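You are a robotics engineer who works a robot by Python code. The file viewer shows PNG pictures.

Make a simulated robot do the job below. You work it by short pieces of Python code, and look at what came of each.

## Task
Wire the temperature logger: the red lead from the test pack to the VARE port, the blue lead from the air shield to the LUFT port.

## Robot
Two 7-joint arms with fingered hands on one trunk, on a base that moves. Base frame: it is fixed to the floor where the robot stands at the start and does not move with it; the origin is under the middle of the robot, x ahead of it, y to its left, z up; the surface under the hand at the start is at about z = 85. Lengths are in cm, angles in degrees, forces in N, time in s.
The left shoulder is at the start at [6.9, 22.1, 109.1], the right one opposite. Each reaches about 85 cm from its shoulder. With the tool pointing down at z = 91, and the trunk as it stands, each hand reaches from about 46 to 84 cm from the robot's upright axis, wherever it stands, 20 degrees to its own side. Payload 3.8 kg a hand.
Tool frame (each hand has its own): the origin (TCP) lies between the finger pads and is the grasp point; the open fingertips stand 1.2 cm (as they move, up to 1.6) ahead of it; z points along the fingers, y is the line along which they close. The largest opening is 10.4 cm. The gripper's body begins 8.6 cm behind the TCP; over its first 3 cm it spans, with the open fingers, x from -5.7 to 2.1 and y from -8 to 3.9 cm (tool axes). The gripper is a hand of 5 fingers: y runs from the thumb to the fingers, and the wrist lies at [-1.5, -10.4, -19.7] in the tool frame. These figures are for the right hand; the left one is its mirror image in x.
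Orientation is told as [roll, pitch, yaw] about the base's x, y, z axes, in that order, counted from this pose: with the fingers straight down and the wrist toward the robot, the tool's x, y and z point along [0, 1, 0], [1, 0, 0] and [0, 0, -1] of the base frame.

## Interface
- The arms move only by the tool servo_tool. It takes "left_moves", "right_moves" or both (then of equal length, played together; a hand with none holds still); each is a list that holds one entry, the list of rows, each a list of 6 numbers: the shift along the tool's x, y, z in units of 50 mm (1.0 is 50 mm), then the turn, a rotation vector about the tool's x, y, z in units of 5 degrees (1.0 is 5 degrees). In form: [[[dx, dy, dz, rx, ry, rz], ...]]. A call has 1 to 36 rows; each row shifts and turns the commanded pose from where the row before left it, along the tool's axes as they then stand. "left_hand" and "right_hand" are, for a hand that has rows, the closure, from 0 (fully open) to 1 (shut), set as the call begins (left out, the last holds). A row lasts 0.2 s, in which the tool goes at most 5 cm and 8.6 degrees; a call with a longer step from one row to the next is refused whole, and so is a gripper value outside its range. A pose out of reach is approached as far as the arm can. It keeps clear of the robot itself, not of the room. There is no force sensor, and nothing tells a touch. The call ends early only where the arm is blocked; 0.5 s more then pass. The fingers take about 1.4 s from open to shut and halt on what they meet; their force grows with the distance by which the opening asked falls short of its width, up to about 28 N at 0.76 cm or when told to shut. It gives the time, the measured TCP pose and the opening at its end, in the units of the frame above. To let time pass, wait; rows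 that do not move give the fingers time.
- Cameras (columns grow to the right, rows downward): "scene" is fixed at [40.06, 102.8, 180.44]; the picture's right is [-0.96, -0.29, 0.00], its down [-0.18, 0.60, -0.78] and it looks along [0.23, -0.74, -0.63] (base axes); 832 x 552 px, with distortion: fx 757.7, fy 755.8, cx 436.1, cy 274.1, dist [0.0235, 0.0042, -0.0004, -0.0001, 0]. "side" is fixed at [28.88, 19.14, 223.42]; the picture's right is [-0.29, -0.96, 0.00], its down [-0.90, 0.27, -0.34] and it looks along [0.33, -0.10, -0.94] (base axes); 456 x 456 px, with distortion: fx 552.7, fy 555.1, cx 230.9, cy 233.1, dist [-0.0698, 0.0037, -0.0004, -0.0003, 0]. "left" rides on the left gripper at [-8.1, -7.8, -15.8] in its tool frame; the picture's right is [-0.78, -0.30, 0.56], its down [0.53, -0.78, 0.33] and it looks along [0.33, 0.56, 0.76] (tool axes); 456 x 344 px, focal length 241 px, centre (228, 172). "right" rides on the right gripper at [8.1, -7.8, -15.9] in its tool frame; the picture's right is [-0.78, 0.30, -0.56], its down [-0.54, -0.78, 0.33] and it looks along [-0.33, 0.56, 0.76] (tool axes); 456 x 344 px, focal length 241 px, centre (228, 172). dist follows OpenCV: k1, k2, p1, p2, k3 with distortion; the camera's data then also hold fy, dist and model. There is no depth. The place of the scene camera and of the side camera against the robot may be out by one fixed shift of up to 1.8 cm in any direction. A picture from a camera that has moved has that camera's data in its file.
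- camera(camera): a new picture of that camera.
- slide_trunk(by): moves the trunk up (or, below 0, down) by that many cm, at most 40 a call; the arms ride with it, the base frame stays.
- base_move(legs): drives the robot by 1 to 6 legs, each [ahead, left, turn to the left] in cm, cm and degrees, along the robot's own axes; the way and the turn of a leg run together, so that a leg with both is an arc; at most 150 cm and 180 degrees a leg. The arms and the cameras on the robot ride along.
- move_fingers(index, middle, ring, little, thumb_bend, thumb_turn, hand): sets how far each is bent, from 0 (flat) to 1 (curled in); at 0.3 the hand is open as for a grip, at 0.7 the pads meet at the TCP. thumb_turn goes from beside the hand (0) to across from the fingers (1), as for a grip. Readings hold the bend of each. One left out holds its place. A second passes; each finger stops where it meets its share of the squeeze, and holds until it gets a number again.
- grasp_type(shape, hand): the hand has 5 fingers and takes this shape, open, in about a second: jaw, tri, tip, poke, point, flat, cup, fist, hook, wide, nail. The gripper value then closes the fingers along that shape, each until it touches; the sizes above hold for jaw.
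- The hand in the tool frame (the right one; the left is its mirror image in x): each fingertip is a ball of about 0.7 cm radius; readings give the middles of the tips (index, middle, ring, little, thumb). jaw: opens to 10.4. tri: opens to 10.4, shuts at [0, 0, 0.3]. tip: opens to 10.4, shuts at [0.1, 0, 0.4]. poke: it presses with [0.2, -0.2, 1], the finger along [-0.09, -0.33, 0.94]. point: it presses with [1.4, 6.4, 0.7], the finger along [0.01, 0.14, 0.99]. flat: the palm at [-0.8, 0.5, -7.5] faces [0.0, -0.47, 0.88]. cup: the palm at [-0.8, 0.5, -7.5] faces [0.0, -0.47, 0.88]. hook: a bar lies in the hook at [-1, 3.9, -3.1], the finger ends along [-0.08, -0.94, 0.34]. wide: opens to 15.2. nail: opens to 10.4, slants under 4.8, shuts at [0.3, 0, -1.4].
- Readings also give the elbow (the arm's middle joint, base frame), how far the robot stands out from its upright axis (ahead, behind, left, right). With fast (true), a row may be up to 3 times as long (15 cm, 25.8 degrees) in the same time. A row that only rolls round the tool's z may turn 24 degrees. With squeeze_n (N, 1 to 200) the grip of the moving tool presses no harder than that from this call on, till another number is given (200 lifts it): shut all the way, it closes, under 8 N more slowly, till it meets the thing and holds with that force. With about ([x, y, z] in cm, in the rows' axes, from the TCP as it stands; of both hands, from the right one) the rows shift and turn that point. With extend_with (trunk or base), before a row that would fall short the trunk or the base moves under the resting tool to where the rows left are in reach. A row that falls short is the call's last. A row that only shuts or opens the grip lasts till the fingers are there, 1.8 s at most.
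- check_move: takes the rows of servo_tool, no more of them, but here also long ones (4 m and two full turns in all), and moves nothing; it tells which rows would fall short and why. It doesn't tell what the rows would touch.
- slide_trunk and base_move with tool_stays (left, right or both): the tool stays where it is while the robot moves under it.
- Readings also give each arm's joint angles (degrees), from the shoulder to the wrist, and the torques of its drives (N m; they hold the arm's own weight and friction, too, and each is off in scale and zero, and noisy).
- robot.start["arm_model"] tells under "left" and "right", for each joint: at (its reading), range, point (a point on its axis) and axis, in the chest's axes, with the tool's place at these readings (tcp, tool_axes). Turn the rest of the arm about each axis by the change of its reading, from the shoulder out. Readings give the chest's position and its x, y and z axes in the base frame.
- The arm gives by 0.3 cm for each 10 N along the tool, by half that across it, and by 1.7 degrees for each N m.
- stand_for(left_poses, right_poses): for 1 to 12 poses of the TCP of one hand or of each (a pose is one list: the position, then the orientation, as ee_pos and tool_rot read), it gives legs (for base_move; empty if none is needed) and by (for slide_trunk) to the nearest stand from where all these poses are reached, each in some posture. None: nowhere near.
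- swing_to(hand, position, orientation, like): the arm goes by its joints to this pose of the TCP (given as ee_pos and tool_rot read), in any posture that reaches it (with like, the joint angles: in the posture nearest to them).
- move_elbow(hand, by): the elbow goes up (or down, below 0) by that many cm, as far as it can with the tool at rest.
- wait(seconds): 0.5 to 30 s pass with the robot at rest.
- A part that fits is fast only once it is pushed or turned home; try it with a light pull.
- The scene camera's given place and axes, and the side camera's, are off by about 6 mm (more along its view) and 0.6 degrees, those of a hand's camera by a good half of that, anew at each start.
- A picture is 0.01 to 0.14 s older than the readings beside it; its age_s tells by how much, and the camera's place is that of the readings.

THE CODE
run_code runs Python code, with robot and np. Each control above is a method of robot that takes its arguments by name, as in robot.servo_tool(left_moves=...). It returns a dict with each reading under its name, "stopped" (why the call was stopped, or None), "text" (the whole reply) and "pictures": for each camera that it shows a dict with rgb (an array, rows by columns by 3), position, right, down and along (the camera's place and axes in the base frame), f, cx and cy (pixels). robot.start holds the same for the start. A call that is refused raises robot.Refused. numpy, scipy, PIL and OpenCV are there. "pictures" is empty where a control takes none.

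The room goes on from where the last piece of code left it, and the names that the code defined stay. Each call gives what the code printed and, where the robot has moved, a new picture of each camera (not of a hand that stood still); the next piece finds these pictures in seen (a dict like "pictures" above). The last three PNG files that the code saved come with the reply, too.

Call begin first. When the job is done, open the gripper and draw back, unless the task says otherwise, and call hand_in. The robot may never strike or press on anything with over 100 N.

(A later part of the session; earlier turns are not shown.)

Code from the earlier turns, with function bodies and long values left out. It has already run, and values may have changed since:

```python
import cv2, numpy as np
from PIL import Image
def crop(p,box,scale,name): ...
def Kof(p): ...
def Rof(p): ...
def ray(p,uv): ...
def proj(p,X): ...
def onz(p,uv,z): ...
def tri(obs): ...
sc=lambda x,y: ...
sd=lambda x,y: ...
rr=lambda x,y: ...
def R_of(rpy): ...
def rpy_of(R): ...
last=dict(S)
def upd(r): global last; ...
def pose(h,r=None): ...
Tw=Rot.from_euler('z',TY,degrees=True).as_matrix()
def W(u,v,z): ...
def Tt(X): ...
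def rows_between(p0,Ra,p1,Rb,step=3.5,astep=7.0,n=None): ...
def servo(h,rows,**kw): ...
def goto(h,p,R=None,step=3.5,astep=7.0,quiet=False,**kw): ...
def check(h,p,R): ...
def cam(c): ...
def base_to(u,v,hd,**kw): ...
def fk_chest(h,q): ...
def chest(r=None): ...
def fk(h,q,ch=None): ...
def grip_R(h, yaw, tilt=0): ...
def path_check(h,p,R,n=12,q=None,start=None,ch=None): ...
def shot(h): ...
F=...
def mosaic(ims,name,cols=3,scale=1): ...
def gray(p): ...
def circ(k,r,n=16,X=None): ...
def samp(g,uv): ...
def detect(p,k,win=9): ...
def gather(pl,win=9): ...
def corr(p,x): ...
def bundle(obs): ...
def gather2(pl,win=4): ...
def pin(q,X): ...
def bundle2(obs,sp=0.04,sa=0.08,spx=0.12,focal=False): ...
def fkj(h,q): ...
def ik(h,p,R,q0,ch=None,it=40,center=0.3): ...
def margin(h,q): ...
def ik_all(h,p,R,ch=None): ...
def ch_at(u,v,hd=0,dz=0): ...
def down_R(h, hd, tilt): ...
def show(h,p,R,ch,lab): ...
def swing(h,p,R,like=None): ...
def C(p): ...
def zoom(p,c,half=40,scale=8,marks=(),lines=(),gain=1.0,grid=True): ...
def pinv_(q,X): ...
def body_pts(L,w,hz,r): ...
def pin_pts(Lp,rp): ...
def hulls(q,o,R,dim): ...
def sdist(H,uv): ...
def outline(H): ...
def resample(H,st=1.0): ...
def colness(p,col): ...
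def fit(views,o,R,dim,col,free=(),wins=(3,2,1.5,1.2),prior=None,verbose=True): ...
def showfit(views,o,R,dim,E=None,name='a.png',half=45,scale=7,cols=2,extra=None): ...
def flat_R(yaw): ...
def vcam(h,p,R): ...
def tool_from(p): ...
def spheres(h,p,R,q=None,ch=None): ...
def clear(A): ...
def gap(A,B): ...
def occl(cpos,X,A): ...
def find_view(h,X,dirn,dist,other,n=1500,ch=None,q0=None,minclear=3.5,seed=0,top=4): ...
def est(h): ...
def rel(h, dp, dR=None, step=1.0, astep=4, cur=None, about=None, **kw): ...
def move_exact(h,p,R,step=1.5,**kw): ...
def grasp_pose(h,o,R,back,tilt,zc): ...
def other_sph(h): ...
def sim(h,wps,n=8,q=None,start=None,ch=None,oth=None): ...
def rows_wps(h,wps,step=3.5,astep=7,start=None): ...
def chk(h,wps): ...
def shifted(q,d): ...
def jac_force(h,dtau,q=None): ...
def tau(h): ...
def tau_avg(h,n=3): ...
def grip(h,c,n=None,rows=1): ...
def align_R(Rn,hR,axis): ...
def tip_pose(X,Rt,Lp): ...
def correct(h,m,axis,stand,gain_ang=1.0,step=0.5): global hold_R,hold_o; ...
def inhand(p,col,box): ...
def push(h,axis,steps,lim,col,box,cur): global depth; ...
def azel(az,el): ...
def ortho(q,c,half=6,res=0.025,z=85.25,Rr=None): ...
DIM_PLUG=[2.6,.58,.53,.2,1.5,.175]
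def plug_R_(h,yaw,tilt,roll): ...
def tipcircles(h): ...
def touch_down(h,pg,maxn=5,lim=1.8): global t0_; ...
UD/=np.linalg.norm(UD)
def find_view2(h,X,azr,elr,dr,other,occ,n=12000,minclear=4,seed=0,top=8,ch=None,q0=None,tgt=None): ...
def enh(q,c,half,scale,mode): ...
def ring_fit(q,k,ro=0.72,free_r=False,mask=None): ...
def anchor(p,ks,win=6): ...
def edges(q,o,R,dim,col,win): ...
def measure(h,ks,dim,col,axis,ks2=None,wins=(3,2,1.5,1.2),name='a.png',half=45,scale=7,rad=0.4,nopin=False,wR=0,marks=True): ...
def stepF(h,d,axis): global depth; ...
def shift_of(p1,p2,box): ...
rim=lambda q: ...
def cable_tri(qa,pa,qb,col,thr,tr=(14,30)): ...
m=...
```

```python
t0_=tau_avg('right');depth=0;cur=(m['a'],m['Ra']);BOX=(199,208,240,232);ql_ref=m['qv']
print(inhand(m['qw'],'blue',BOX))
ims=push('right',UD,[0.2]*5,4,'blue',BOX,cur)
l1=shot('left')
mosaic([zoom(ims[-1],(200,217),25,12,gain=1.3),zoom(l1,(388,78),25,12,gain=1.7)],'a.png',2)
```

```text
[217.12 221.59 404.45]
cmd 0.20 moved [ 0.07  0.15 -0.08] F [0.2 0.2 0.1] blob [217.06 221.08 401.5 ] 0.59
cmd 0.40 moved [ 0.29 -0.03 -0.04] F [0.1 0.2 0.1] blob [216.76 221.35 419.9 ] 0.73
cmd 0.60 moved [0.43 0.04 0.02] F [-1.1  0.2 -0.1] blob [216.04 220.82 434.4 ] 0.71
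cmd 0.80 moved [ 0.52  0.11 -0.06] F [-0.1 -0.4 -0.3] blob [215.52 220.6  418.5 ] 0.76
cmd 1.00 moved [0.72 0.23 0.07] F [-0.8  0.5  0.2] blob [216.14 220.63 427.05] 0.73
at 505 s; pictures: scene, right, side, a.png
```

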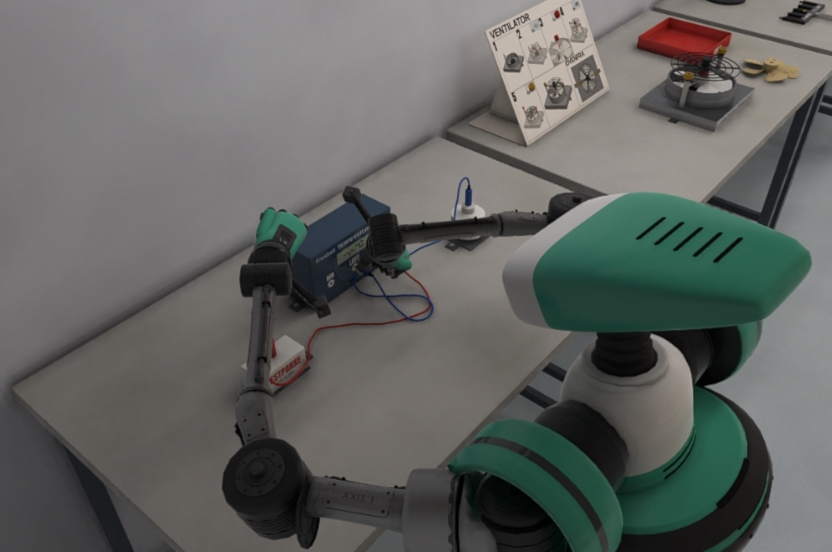

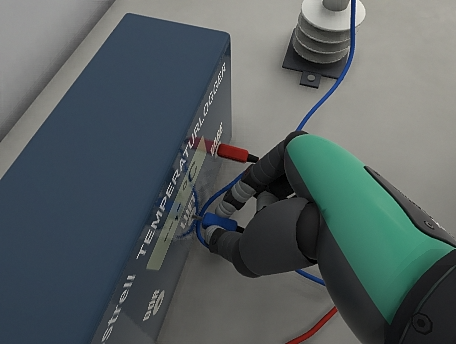

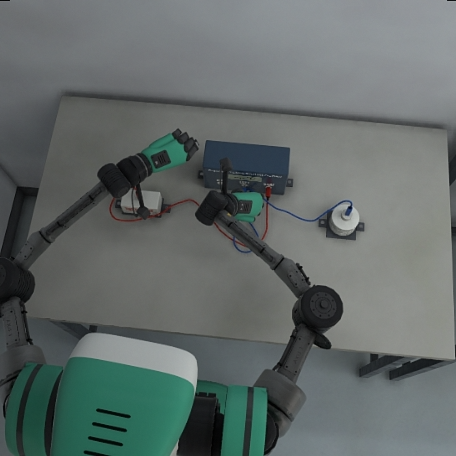

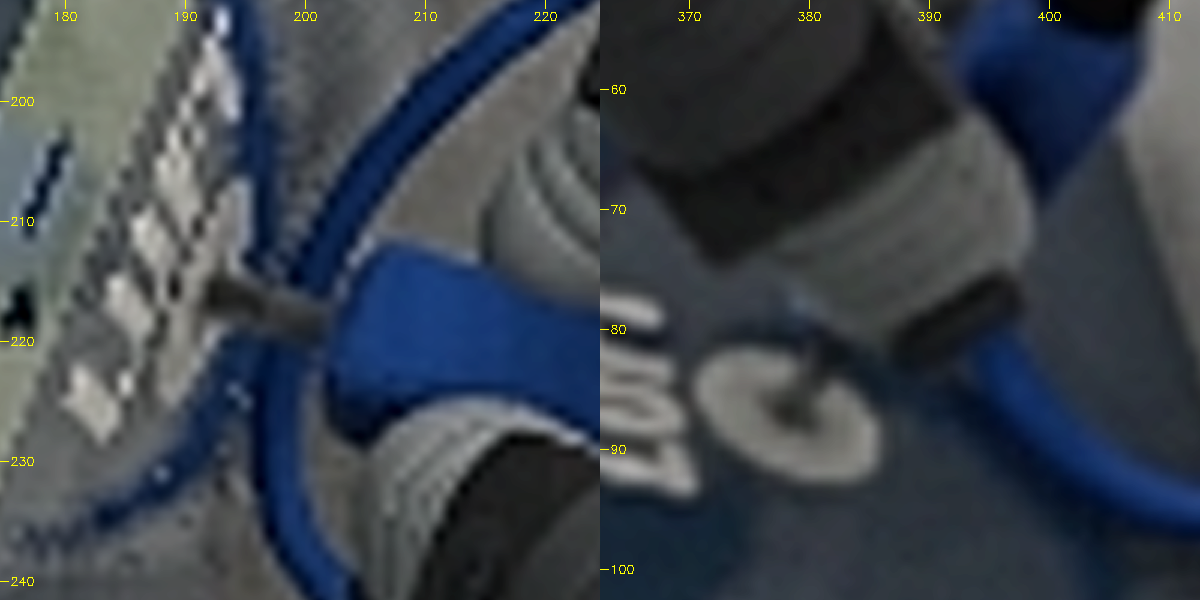

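```python
ims=push('right',UD,[0.2]*7,14,'blue',BOX,cur)
l1=shot('left');print(last['right_fingertips'])
mosaic([zoom(p,(205,219),18,9,gain=1.4) for p in ims]+[zoom(l1,(386,78),18,9,gain=1.7)],'a.png',4)
```

```text
cmd 1.20 moved [0.85 0.07 0.11] F [-3.3  1.5  0.8] blob [216.53 220.6  425.15] 0.62
cmd 1.40 moved [1.11 0.11 0.15] F [-3.2  1.5  0.6] blob [216.02 220.78 447.5 ] 0.65
cmd 1.60 moved [1.27 0.02 0.09] F [-6.4  2.5  0.3] blob [216.86 221.   436.25] 0.65
cmd 1.80 moved [1.32 0.03 0.03] F [-10.6   0.8   1.2] blob [218.15 220.78 394.7 ] 0.66
cmd 2.00 moved [ 1.34 -0.02  0.1 ] F [-12.6   1.5  -0. ] blob [218.35 221.02 415.4 ] 0.66
cmd 2.20 moved [1.41 0.1  0.08] F [-14.8   1.3   0.1] blob [219.4  220.85 378.05] 0.66
[[0.04, 0.97, 0.4], [-0.81, -0.24, -5.9], [-2.56, -0.42, -6.6], [-3.69, -0.62, -7.08], [0.13, -1.13, 0.19]]
at 514 s; pictures: scene, right, side, a.png
```

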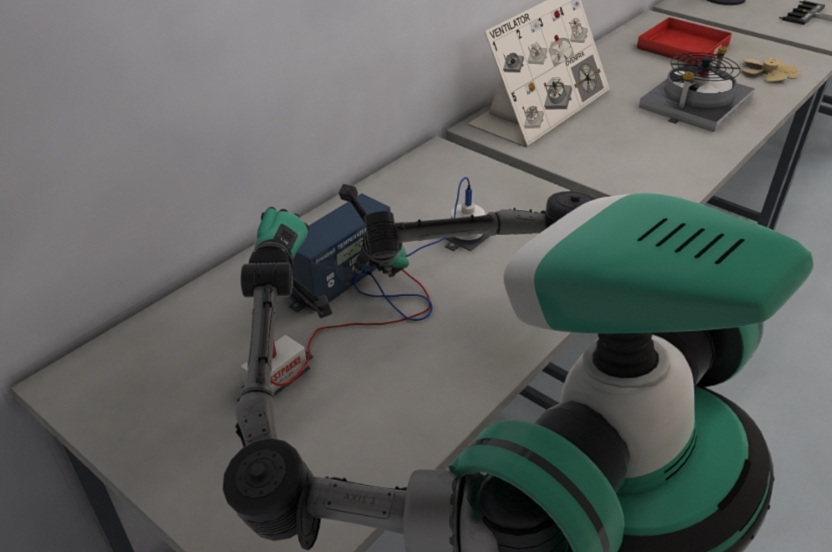

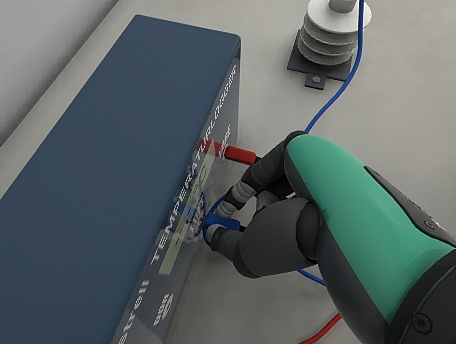

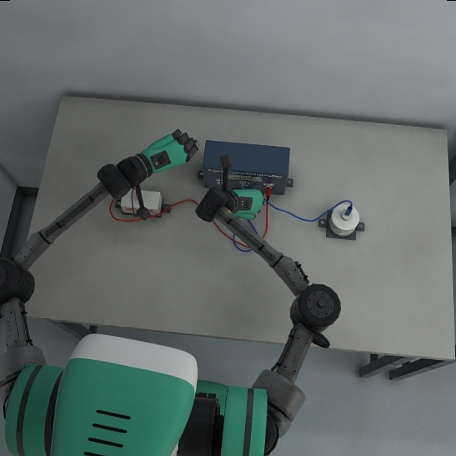

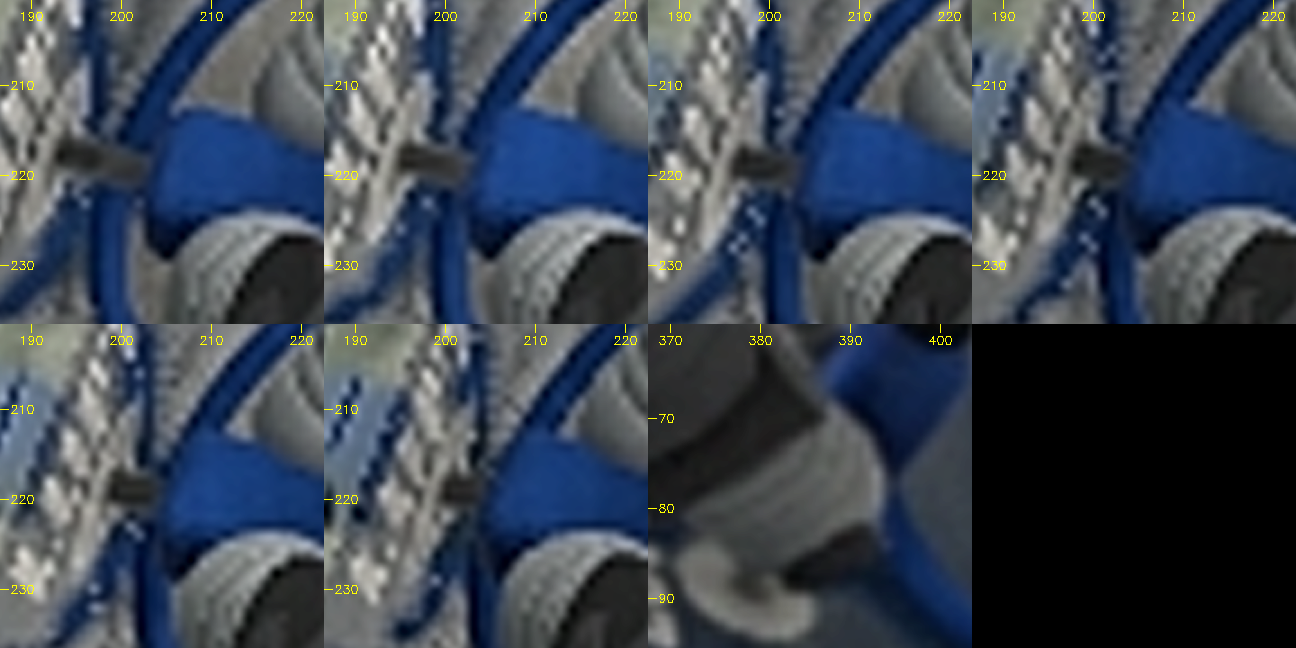

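```python
ims=[];Fs=[]
for i in range(4):
    ims+=push('right',UD,[0.17],99,'blue',BOX,cur);Fs.append(-jac_force('right',tau('right')-t0_)[0])
    if Fs[-1]>20.5 or (len(Fs)>1 and min(Fs)<13.5 and Fs[-1]>15): break
l1=shot('left');print(last['right_fingertips'])
mosaic([zoom(p,(207,219),18,9,gain=1.4) for p in ims]+[zoom(l1,(386,78),18,9,gain=1.7)],'a.png',4)
```

```text
cmd 2.37 moved [1.6  0.15 0.13] F [-18.3   1.4  -0.3] blob [220.01 220.81 384.9 ] 0.66
cmd 2.54 moved [ 1.79 -0.05  0.08] F [-15.8   0.3  -0.1] blob [221.68 222.52 381.75] 0.63
cmd 2.71 moved [1.99 0.01 0.19] F [-16.3  -0.1   0.1] blob [222.5  222.99 339.15] 0.62
cmd 2.88 moved [2.03 0.01 0.2 ] F [-17.7   1.1  -0.6] blob [222.02 222.79 350.55] 0.62
[[0.04, 0.97, 0.4], [-0.81, -0.24, -5.9], [-2.56, -0.42, -6.6], [-3.69, -0.62, -7.08], [-0.33, -1.0, 0.25]]
at 520 s; pictures: scene, right, side, a.png
```

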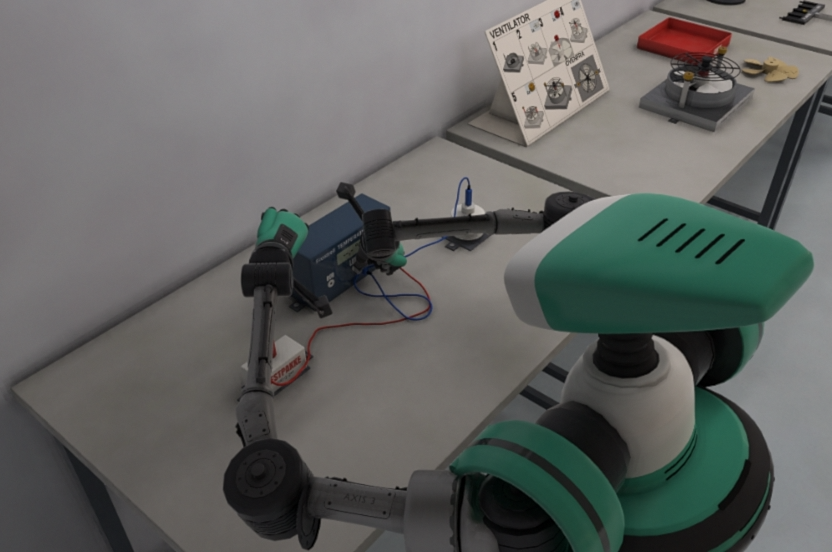

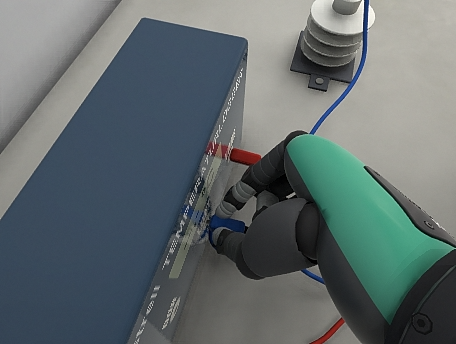

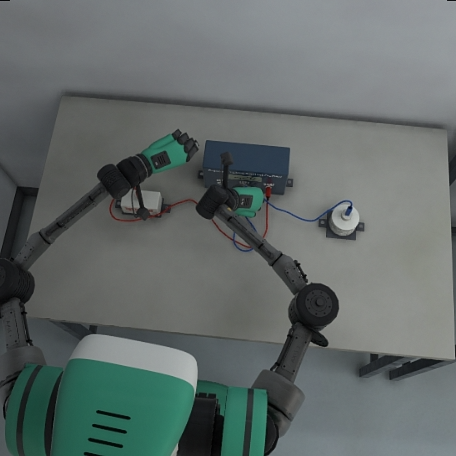

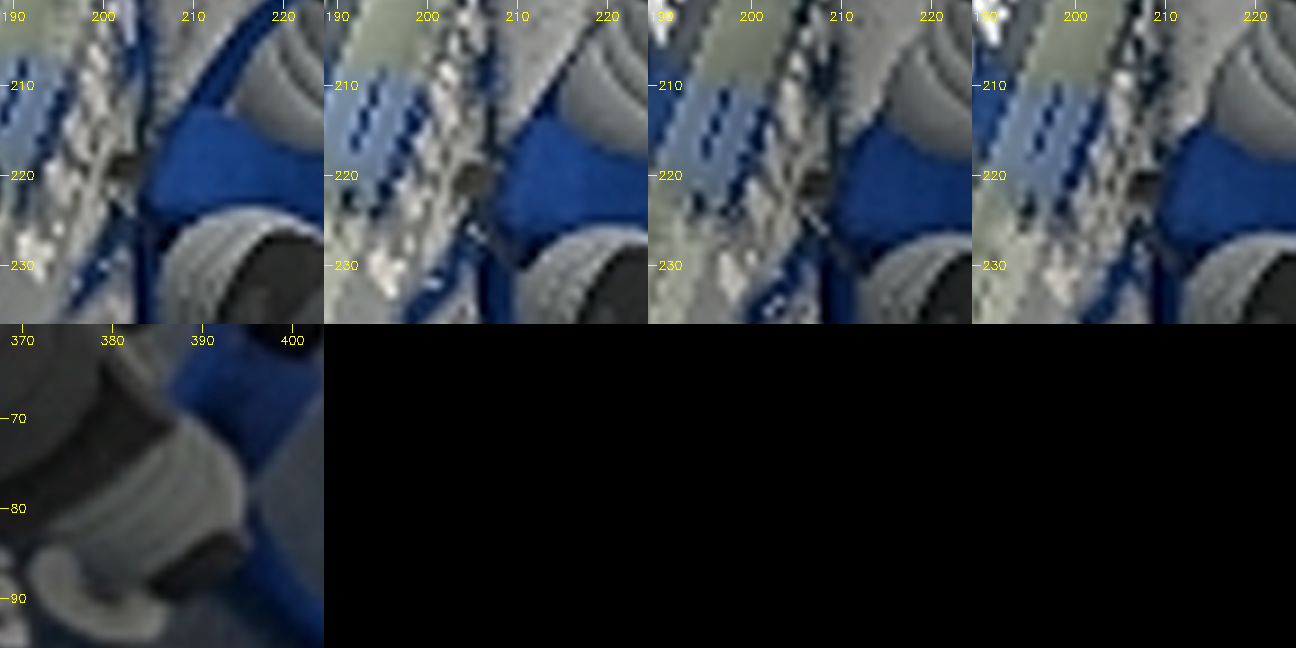

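```python
Fv=stepF('right',-0.6,UD)
for i in range(5):
    if Fv[0]>-2.5: break
    Fv=stepF('right',-0.15,UD)
grip('right',0.74,None,3)
rel('right',W(-1.0,0,0),cur=cur,step=0.3);depth-=1.0
r1=shot('right');l1=shot('left')
qr=anchor(r1,['DOR']);ql=dict(ql_ref);ql['rgb']=l1['rgb'];print(shift_of(ql_ref,l1,(360,120,410,150)))
Rpl=m['R']
mosaic([zoom(q,proj(q,F['LUFT']-UD*1.3),30,10,gain=g,lines=[outline(hulls(q,F['LUFT'],Rpl,DIM_PLUG)[0])]) for q,g in[(qr,1.3),(ql,1.7)]],'a.png',2)
```

```text
cmd 2.28 F [-6.9  2.1  0.8] 0.62
cmd 2.13 F [-3.7  2.2  0.7] 0.62
cmd 1.98 F [-2.7  2.   1.3] 0.55
cmd 1.83 F [0.8 1.8 2.3] 0.56
right width 2.74 [0.02, 2.13, 0.45] [-0.1, -2.07, 0.28] [0.59, 0.94, 0.95, 0.96, 0.6, 1.0]
right anchor shift [[-0.98, -0.76]]
(array([-0.08,  0.33], dtype=float32), 0.987)
at 530 s; pictures: scene, right, side, a.png
```

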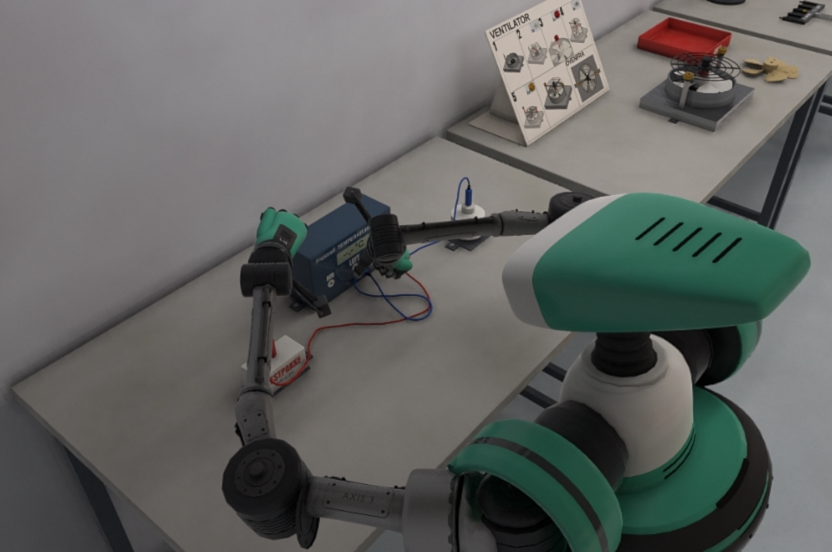

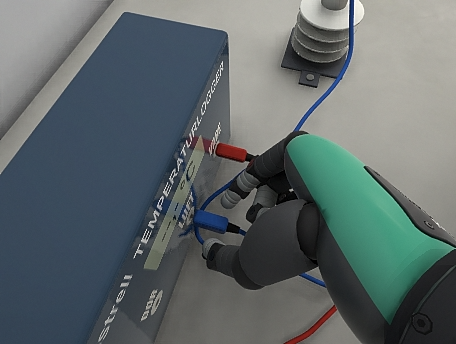

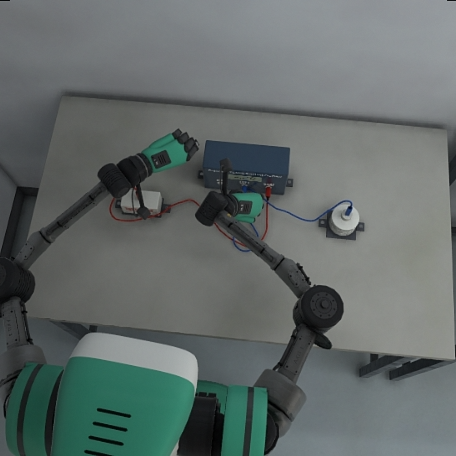

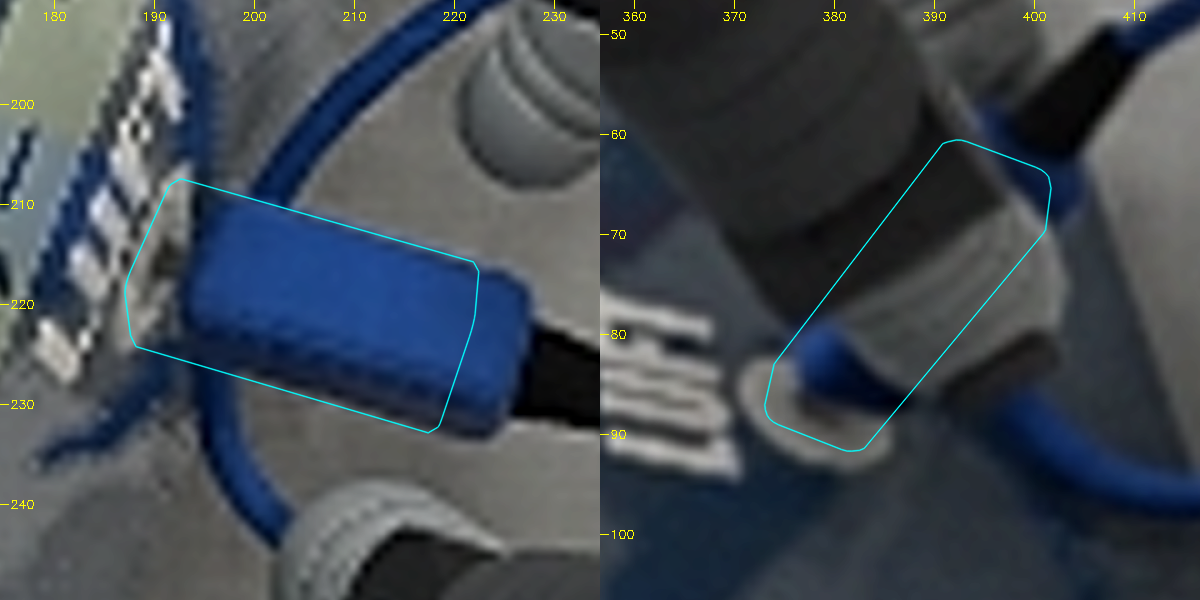

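```python
import inspect
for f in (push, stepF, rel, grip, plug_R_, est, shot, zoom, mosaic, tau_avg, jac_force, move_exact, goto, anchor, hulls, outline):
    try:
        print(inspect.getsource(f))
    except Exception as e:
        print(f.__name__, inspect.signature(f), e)
pl=shot('left'); pr=shot('right')
print(type(pl))
```

```text
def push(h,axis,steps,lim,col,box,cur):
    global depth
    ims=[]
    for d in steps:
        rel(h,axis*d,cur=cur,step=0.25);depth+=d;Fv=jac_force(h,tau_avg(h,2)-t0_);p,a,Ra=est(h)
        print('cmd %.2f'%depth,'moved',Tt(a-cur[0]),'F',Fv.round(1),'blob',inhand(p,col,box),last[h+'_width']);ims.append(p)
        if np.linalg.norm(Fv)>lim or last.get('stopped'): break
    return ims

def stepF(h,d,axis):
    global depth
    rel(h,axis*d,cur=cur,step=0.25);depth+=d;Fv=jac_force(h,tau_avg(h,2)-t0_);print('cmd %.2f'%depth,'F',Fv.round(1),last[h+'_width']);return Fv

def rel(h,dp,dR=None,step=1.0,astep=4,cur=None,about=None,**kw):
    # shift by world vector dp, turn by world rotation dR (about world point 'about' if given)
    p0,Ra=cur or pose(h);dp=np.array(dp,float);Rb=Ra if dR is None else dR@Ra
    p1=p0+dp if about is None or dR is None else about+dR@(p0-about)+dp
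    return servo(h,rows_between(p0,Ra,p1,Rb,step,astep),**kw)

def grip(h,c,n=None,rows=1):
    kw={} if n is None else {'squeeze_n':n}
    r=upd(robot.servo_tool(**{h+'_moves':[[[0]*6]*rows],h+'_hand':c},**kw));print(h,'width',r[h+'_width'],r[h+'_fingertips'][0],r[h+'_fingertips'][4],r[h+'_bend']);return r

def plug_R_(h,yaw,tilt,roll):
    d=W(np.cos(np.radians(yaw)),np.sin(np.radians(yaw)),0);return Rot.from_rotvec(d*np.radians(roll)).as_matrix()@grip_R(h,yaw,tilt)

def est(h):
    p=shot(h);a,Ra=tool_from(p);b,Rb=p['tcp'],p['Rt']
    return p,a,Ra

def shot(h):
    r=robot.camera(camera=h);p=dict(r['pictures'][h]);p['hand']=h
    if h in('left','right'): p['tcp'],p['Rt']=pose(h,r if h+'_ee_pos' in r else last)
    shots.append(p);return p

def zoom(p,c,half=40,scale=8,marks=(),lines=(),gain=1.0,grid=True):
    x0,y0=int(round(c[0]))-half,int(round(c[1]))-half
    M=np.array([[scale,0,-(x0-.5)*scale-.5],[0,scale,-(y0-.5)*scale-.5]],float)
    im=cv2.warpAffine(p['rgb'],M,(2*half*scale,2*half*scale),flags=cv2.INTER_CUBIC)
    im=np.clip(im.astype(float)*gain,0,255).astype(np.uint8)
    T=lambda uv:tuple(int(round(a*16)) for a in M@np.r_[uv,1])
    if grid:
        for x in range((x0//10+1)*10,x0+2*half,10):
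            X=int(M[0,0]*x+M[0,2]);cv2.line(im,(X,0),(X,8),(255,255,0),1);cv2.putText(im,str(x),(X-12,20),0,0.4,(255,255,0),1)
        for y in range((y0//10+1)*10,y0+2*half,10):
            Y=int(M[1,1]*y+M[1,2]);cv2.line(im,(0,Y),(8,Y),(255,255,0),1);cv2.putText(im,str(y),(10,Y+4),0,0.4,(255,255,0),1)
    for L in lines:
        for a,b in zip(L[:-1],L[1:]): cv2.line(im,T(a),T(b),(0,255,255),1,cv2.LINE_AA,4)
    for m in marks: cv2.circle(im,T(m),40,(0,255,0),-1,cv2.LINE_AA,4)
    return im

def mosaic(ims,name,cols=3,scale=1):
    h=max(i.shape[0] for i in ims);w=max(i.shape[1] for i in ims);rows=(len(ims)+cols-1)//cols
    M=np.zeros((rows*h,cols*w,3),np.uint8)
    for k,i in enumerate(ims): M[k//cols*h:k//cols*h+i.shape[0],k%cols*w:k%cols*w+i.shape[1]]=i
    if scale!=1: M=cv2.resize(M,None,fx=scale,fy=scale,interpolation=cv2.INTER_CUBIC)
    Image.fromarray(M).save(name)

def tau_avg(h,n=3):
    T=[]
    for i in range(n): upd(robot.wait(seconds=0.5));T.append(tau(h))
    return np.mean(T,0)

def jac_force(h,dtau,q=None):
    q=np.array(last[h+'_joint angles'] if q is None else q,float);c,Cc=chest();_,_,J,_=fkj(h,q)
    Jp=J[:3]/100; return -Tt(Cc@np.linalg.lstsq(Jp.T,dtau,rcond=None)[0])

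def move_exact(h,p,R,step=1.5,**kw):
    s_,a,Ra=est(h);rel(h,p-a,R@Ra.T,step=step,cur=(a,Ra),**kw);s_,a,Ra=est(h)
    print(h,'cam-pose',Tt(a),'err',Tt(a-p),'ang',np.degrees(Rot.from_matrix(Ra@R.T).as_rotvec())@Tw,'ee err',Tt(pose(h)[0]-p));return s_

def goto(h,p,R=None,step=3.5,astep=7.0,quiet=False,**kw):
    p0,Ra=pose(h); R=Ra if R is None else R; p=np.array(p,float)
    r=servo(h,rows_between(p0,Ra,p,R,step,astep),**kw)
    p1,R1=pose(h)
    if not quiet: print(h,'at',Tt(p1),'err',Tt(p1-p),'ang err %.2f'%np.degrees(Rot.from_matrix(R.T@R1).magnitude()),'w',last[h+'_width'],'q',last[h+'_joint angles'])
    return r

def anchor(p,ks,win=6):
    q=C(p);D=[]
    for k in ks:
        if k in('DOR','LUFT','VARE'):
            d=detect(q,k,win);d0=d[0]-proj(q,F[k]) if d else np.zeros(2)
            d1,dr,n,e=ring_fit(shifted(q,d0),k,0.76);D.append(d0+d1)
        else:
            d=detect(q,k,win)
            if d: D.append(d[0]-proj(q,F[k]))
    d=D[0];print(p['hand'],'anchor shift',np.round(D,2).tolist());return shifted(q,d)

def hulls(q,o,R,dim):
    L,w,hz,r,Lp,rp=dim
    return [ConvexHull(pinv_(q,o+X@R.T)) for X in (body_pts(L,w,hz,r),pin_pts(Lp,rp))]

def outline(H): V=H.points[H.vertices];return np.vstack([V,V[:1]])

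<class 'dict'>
at 530 s; pictures: none, as the robot has not moved
```

```python
Image.fromarray(cv2.resize(pl['rgb'],None,fx=2,fy=2,interpolation=cv2.INTER_CUBIC)).save('a.png')
Image.fromarray(cv2.resize(pr['rgb'],None,fx=2,fy=2,interpolation=cv2.INTER_CUBIC)).save('b.png')
H=hulls(ql_ref,F['LUFT'],Rpl,DIM_PLUG)
mosaic([zoom(pl,(365,95),45,8,lines=[outline(H[0])],gain=1.3),zoom(pr,(212,218),45,8,gain=1.3)],'c.png',2)
print(Tt(pose('right')[0]),last['right_fingertips'],last['right_width'], last['right_bend'])
print(Tw.T@pose('right')[1])
print(Tt(UD), Tw.T@Rpl)
```

```text
[80.18 30.97 90.1 ] [[0.02, 2.13, 0.45], [-0.9, -0.38, -4.61], [-2.5, -0.7, -5.49], [-3.52, -0.78, -6.25], [-0.1, -2.07, 0.28]] 2.74 [0.59, 0.93, 0.95, 0.96, 0.6, 1.0]
[[ 0.83 -0.    0.55]
 [-0.12 -0.98  0.17]
 [ 0.54 -0.21 -0.82]]
[ 1.   -0.01  0.  ] [[ 1.   -0.01  0.01]
 [ 0.02  0.96 -0.29]
 [-0.01  0.29  0.96]]
at 530 s; pictures: a.png, b.png, c.png
```

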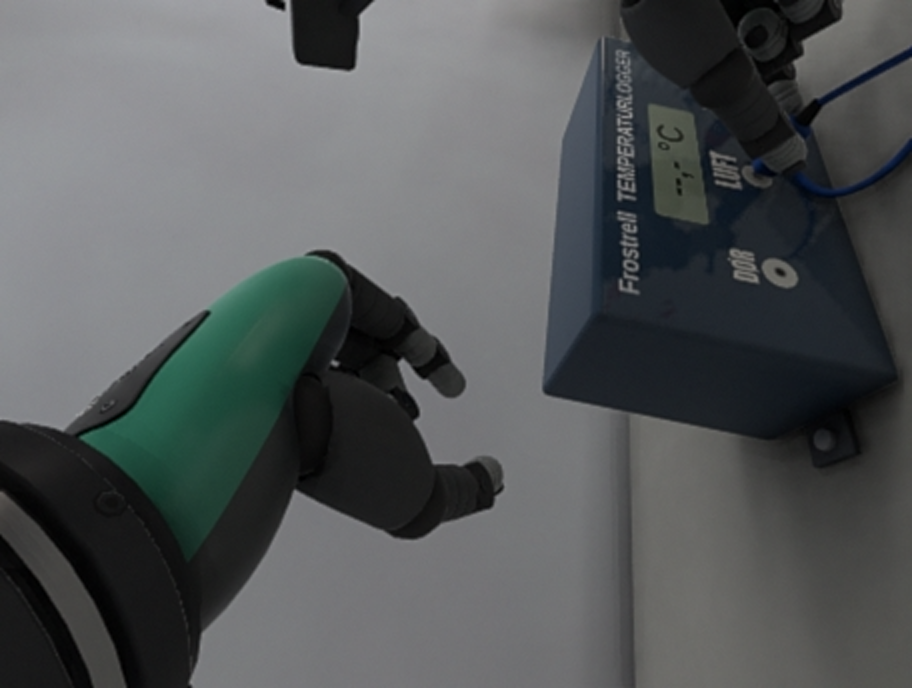

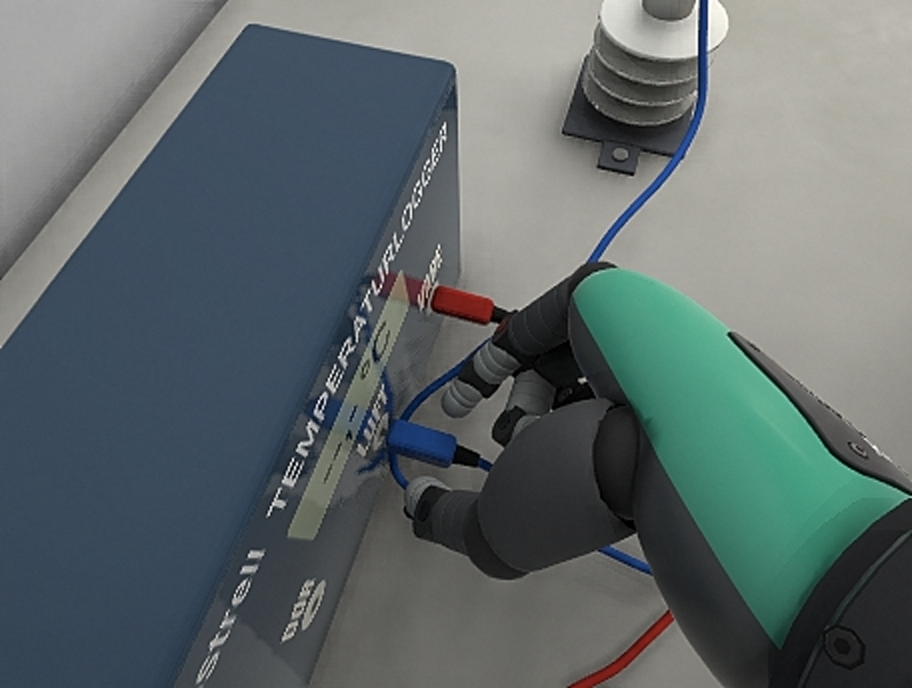

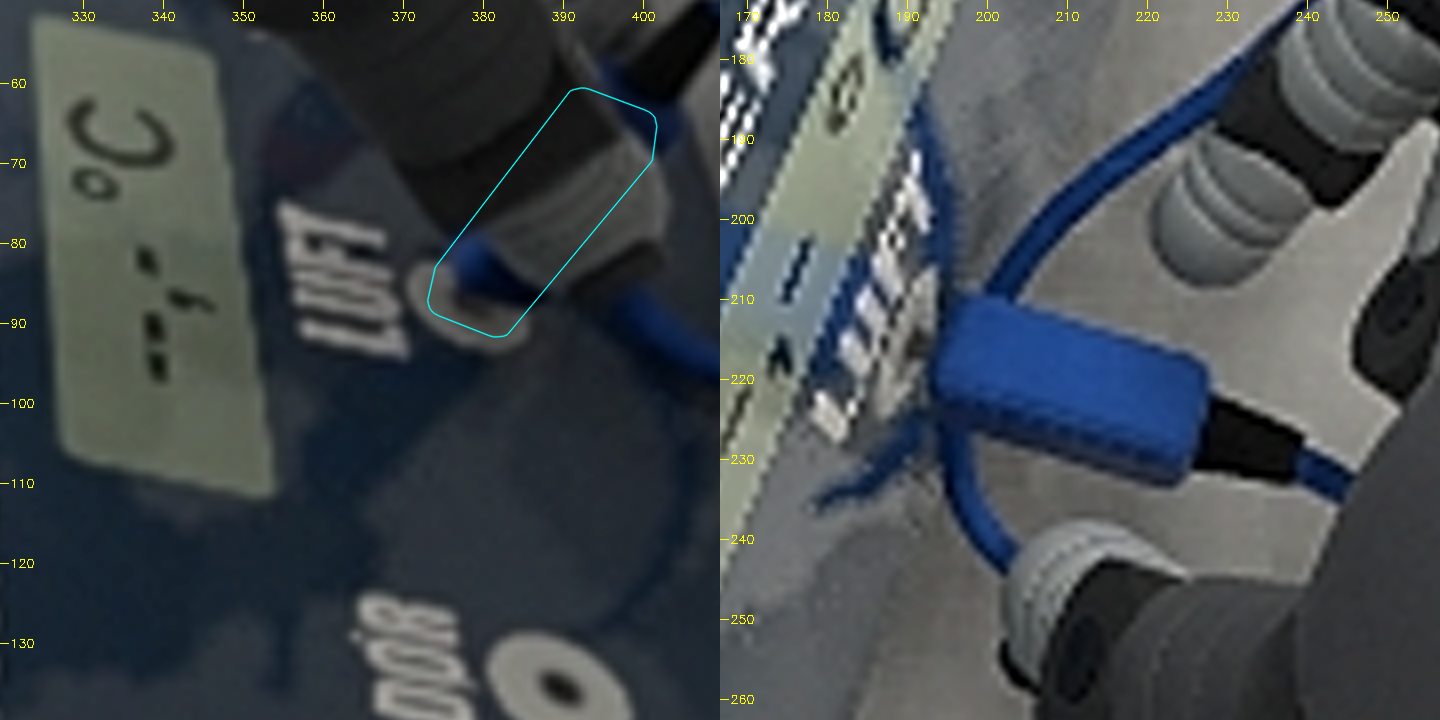

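```python
p,a,Ra=est('right')
tips=np.array(last['right_fingertips'])
print('cam tcp',Tt(a),'tips',[Tt(a+Ra@t) for t in tips[[0,4]]], 'mid',Tt(a+Ra@tips[[0,4]].mean(0)))
q=C(p)
ims=[]
ims.append(zoom(p,(212,200),60,6,lines=[outline(hulls(q,F['LUFT']-0.4*UD,Rpl,DIM_PLUG)[0]),outline(hulls(q,F['VARE'],Rpl,DIM_PLUG)[0])],marks=[proj(q,a+Ra@t) for t in tips[[0,4]]],gain=1.3))
ims.append(zoom(pl,(380,80),60,6,lines=[outline(hulls(ql_ref,F['LUFT']-0.4*UD,Rpl,DIM_PLUG)[0])],marks=[proj(ql_ref,a+Ra@t) for t in tips[[0,4]]],gain=1.5))
mosaic(ims,'c.png',2)
```

```text
cam tcp [80.17 31.01 90.08] tips [array([80.43, 29.  , 89.28]), array([80.25, 33.09, 90.23])] mid [80.34 31.05 89.75]
at 530 s; pictures: c.png
```

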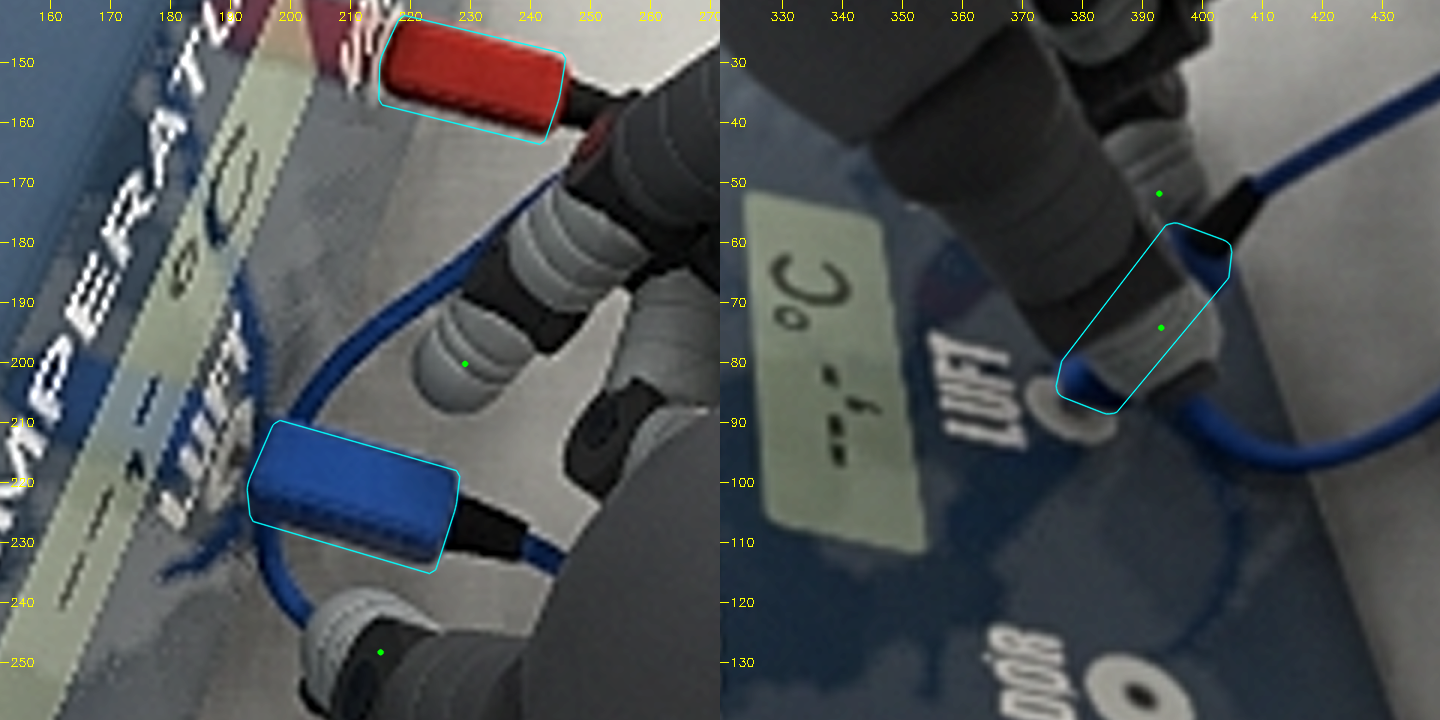

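```python
tgt=F['LUFT']-UD*(0.4+2.6+0.8)
print(Tt(tgt))
for tilt,roll in ((33,12),(42,14),(50,15),(50,10),(58,15)):
    R=plug_R_('right',0,tilt,roll);pp=tgt-R@np.array([0.04,0,0.35])
    print(tilt,roll);sim('right',[(pp,R),(pp+UD*1.5,R)])
```

```text
[79.2  31.28 89.4 ]
33 12
  sim [78.98 31.22 89.67] ikerr 0.00 margin 12 |q6| 99 gap 6.6 {'table': 3.3, 'logger': 2.0, 'pack': 17.4, 'shield': 17.5, 'wall': 27.0, 'board': 52.2, 'fan': 57.5, 'bprobe': 13.1, 'rprobe': 17.0, 'rplug': 1.5, 'rloop': 17.2} [  90.   30.  -77.   90.   41. -103.  155.]
  sim [80.48 31.21 89.67] ikerr 0.00 margin 12 |q6| 99 gap 6.2 {'table': 3.3, 'logger': 1.5, 'pack': 17.4, 'shield': 17.7, 'wall': 26.5, 'board': 52.3, 'fan': 57.6, 'bprobe': 13.3, 'rprobe': 16.6, 'rplug': 1.4, 'rloop': 17.0} [  89.   28.  -76.   85.   39. -102.  152.]
42 14
  sim [78.94 31.22 89.63] ikerr 0.00 margin 11 |q6| 99 gap 6.8 {'table': 3.2, 'logger': 2.0, 'pack': 17.4, 'shield': 17.5, 'wall': 27.0, 'board': 52.1, 'fan': 57.1, 'bprobe': 13.1, 'rprobe': 17.0, 'rplug': 1.4, 'rloop': 17.2} [  78.   31.  -67.   96.   25. -104.  157.]
  sim [80.44 31.21 89.63] ikerr 0.00 margin 9 |q6| 99 gap 7.7 {'table': 3.2, 'logger': 1.5, 'pack': 17.4, 'shield': 17.7, 'wall': 26.5, 'board': 53.3, 'fan': 57.7, 'bprobe': 13.3, 'rprobe': 17.0, 'rplug': 0.9, 'rloop': 16.9} [  69.   24.  -53.   92.   13. -106.  147.]
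50 15
  sim [78.91 31.23 89.59] ikerr 0.00 margin 11 |q6| 99 gap 6.9 {'table': 2.5, 'logger': 2.0, 'pack': 17.3, 'shield': 17.5, 'wall': 27.0, 'board': 52.1, 'fan': 56.9, 'bprobe': 13.1, 'rprobe': 17.1, 'rplug': 1.3, 'rloop': 17.1} [  67.   28.  -57.  100.   10. -104.  157.]
  sim [80.41 31.21 89.59] ikerr 0.00 margin 11 |q6| 99 gap 7.7 {'table': -2.9, 'logger': 1.5, 'pack': 17.1, 'shield': 17.7, 'wall': 26.5, 'board': 55.7, 'fan': 59.3, 'bprobe': 13.4, 'rprobe': 17.1, 'rplug': 0.7, 'rloop': 16.7} [  53.   13.  -36.   96.  -12. -102.  137.]
50 10
  sim [78.91 31.25 89.59] ikerr 0.00 margin 9 |q6| 99 gap 6.7 {'table': 2.7, 'logger': 2.0, 'pack': 16.6, 'shield': 17.5, 'wall': 27.0, 'board': 52.2, 'fan': 57.3, 'bprobe': 13.1, 'rprobe': 16.7, 'rplug': 1.5, 'rloop': 15.9} [  69.   28.  -61.   98.    8. -106.  155.]
  sim [80.41 31.23 89.59] ikerr 0.00 margin 9 |q6| 99 gap 6.6 {'table': -2.9, 'logger': 1.5, 'pack': 15.9, 'shield': 17.9, 'wall': 26.5, 'board': 55.6, 'fan': 59.5, 'bprobe': 13.6, 'rprobe': 16.0, 'rplug': 1.1, 'rloop': 15.5} [  54.   12.  -38.   95.  -16. -103.  135.]
58 15
  sim [78.88 31.24 89.55] ikerr 0.00 margin 11 |q6| 99 gap 7.0 {'table': -1.0, 'logger': 2.0, 'pack': 16.9, 'shield': 17.5, 'wall': 27.0, 'board': 52.1, 'fan': 56.9, 'bprobe': 13.1, 'rprobe': 17.0, 'rplug': 1.3, 'rloop': 16.8} [  57.   24.  -50.  102.   -6. -102.  155.]
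  sim [80.38 31.23 89.55] ikerr 0.00 margin 14 |q6| 94 gap 7.8 {'table': -3.0, 'logger': 1.5, 'pack': 16.1, 'shield': 17.8, 'wall': 26.5, 'board': 59.1, 'fan': 62.1, 'bprobe': 13.5, 'rprobe': 17.1, 'rplug': 0.7, 'rloop': 16.3} [ 44.   5. -29.  98. -28. -94. 135.]
at 530 s; pictures: none, as the robot has not moved
```

```python
Rb=plug_R_('right',0,38,13);pp=tgt-Rb@np.array([0.04,0,0.35])
print([k for k in last if 'elbow' in k], Tt(np.array(last['right_elbow'])) if 'right_elbow' in last else None)
s=move_exact('right',pp,Rb,step=0.6)
print(Tt(np.array(last['right_elbow'])), last['right_joint angles'])
def look(name='c.png',out=0.4):
    p,a,Ra=est('right');pl=shot('left');tips=np.array(last['right_fingertips']);q=C(p)
    print('tips',[Tt(a+Ra@t) for t in tips[[0,4]]], 'mid',Tt(a+Ra@tips[[0,4]].mean(0)))
    ims=[zoom(p,(212,205),60,6,lines=[outline(hulls(q,F['LUFT']-out*UD,Rpl,DIM_PLUG)[0]),outline(hulls(q,F['VARE'],Rpl,DIM_PLUG)[0])],marks=[proj(q,a+Ra@t) for t in tips[[0,4]]],gain=1.3),
     zoom(pl,(385,75),60,6,lines=[outline(hulls(ql_ref,F['LUFT']-out*UD,Rpl,DIM_PLUG)[0])],marks=[proj(ql_ref,a+Ra@t) for t in tips[[0,4]]],gain=1.5)]
    mosaic(ims,name,2);return p,pl
_=look()
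```

```text
['left_elbow', 'right_elbow'] [ 47.26  12.41 105.76]
right cam-pose [78.78 31.3  89.54] err [-0.18  0.08 -0.1 ] ang [-0.2   0.07  0.1 ] ee err [ 0.03  0.02 -0.01]
[ 46.32  11.47 104.74] [91.6, 32.5, -81.6, 93.4, 40.1, -100.3, 161.3]
tips [array([79.07, 29.3 , 88.74]), array([78.87, 33.38, 89.73])] mid [78.97 31.34 89.23]
at 531 s; pictures: scene, right, side, c.png
```

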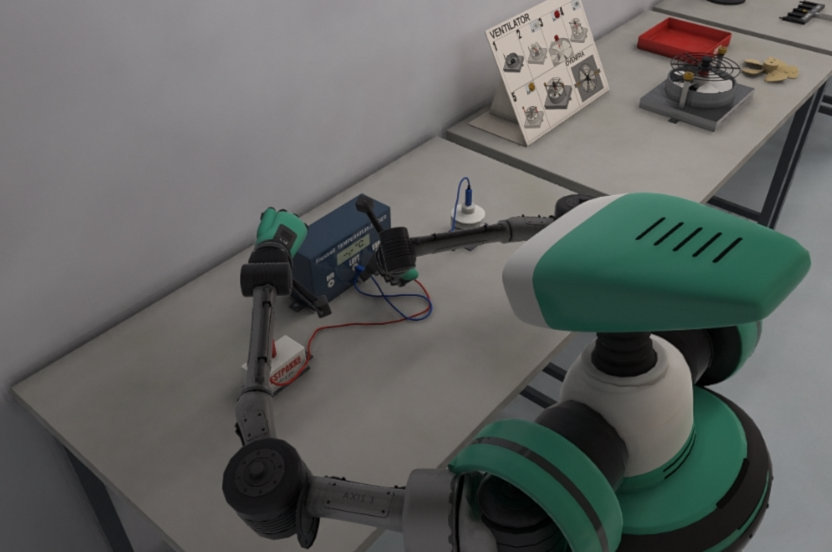

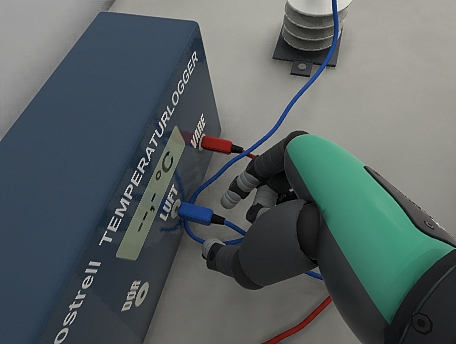

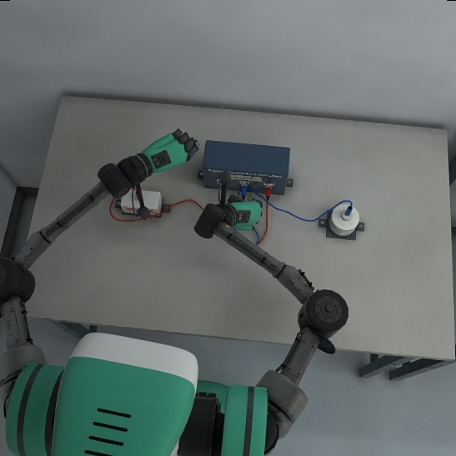

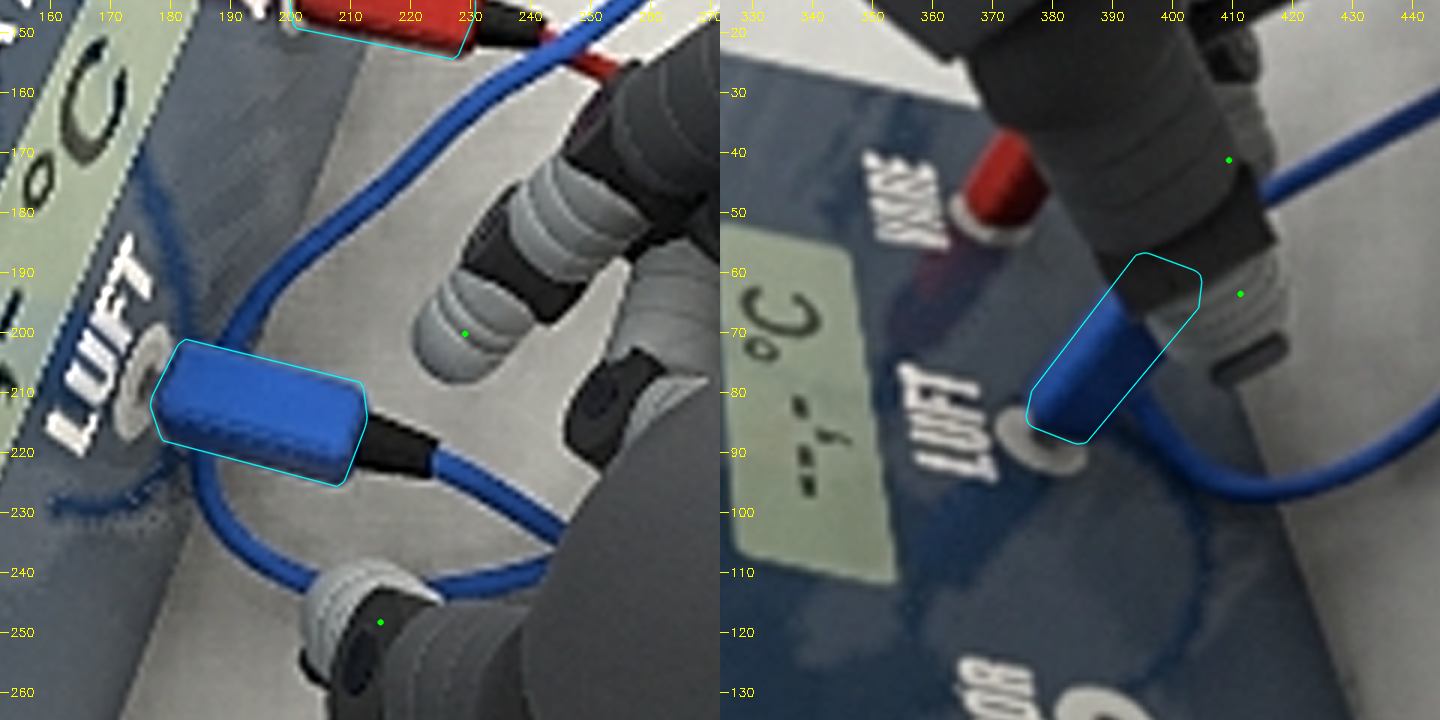

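```python
p,a,Ra=est('right')
rel('right',W(0.28,-0.05,0.15),cur=(a,Ra),step=0.3)
t0_=tau_avg('right',3)
_=look('a.png')
grip('right',0.88,8,rows=3)
_=look('b.png')
print(jac_force('right',tau_avg('right',2)-t0_))
```

```text
tips [array([79.45, 29.11, 89.07]), array([79.25, 33.19, 90.06])] mid [79.35 31.15 89.57]
right width 1.58 [0.07, 1.29, 0.41] [-0.04, -1.43, 0.31] [0.65, 0.93, 0.95, 0.96, 0.64, 1.0]
tips [array([79.47, 29.91, 89.32]), array([79.32, 32.56, 89.93])] mid [79.39 31.24 89.63]
[-0.66 -0.17  0.33]
at 536 s; pictures: scene, right, side, a.png, b.png
```

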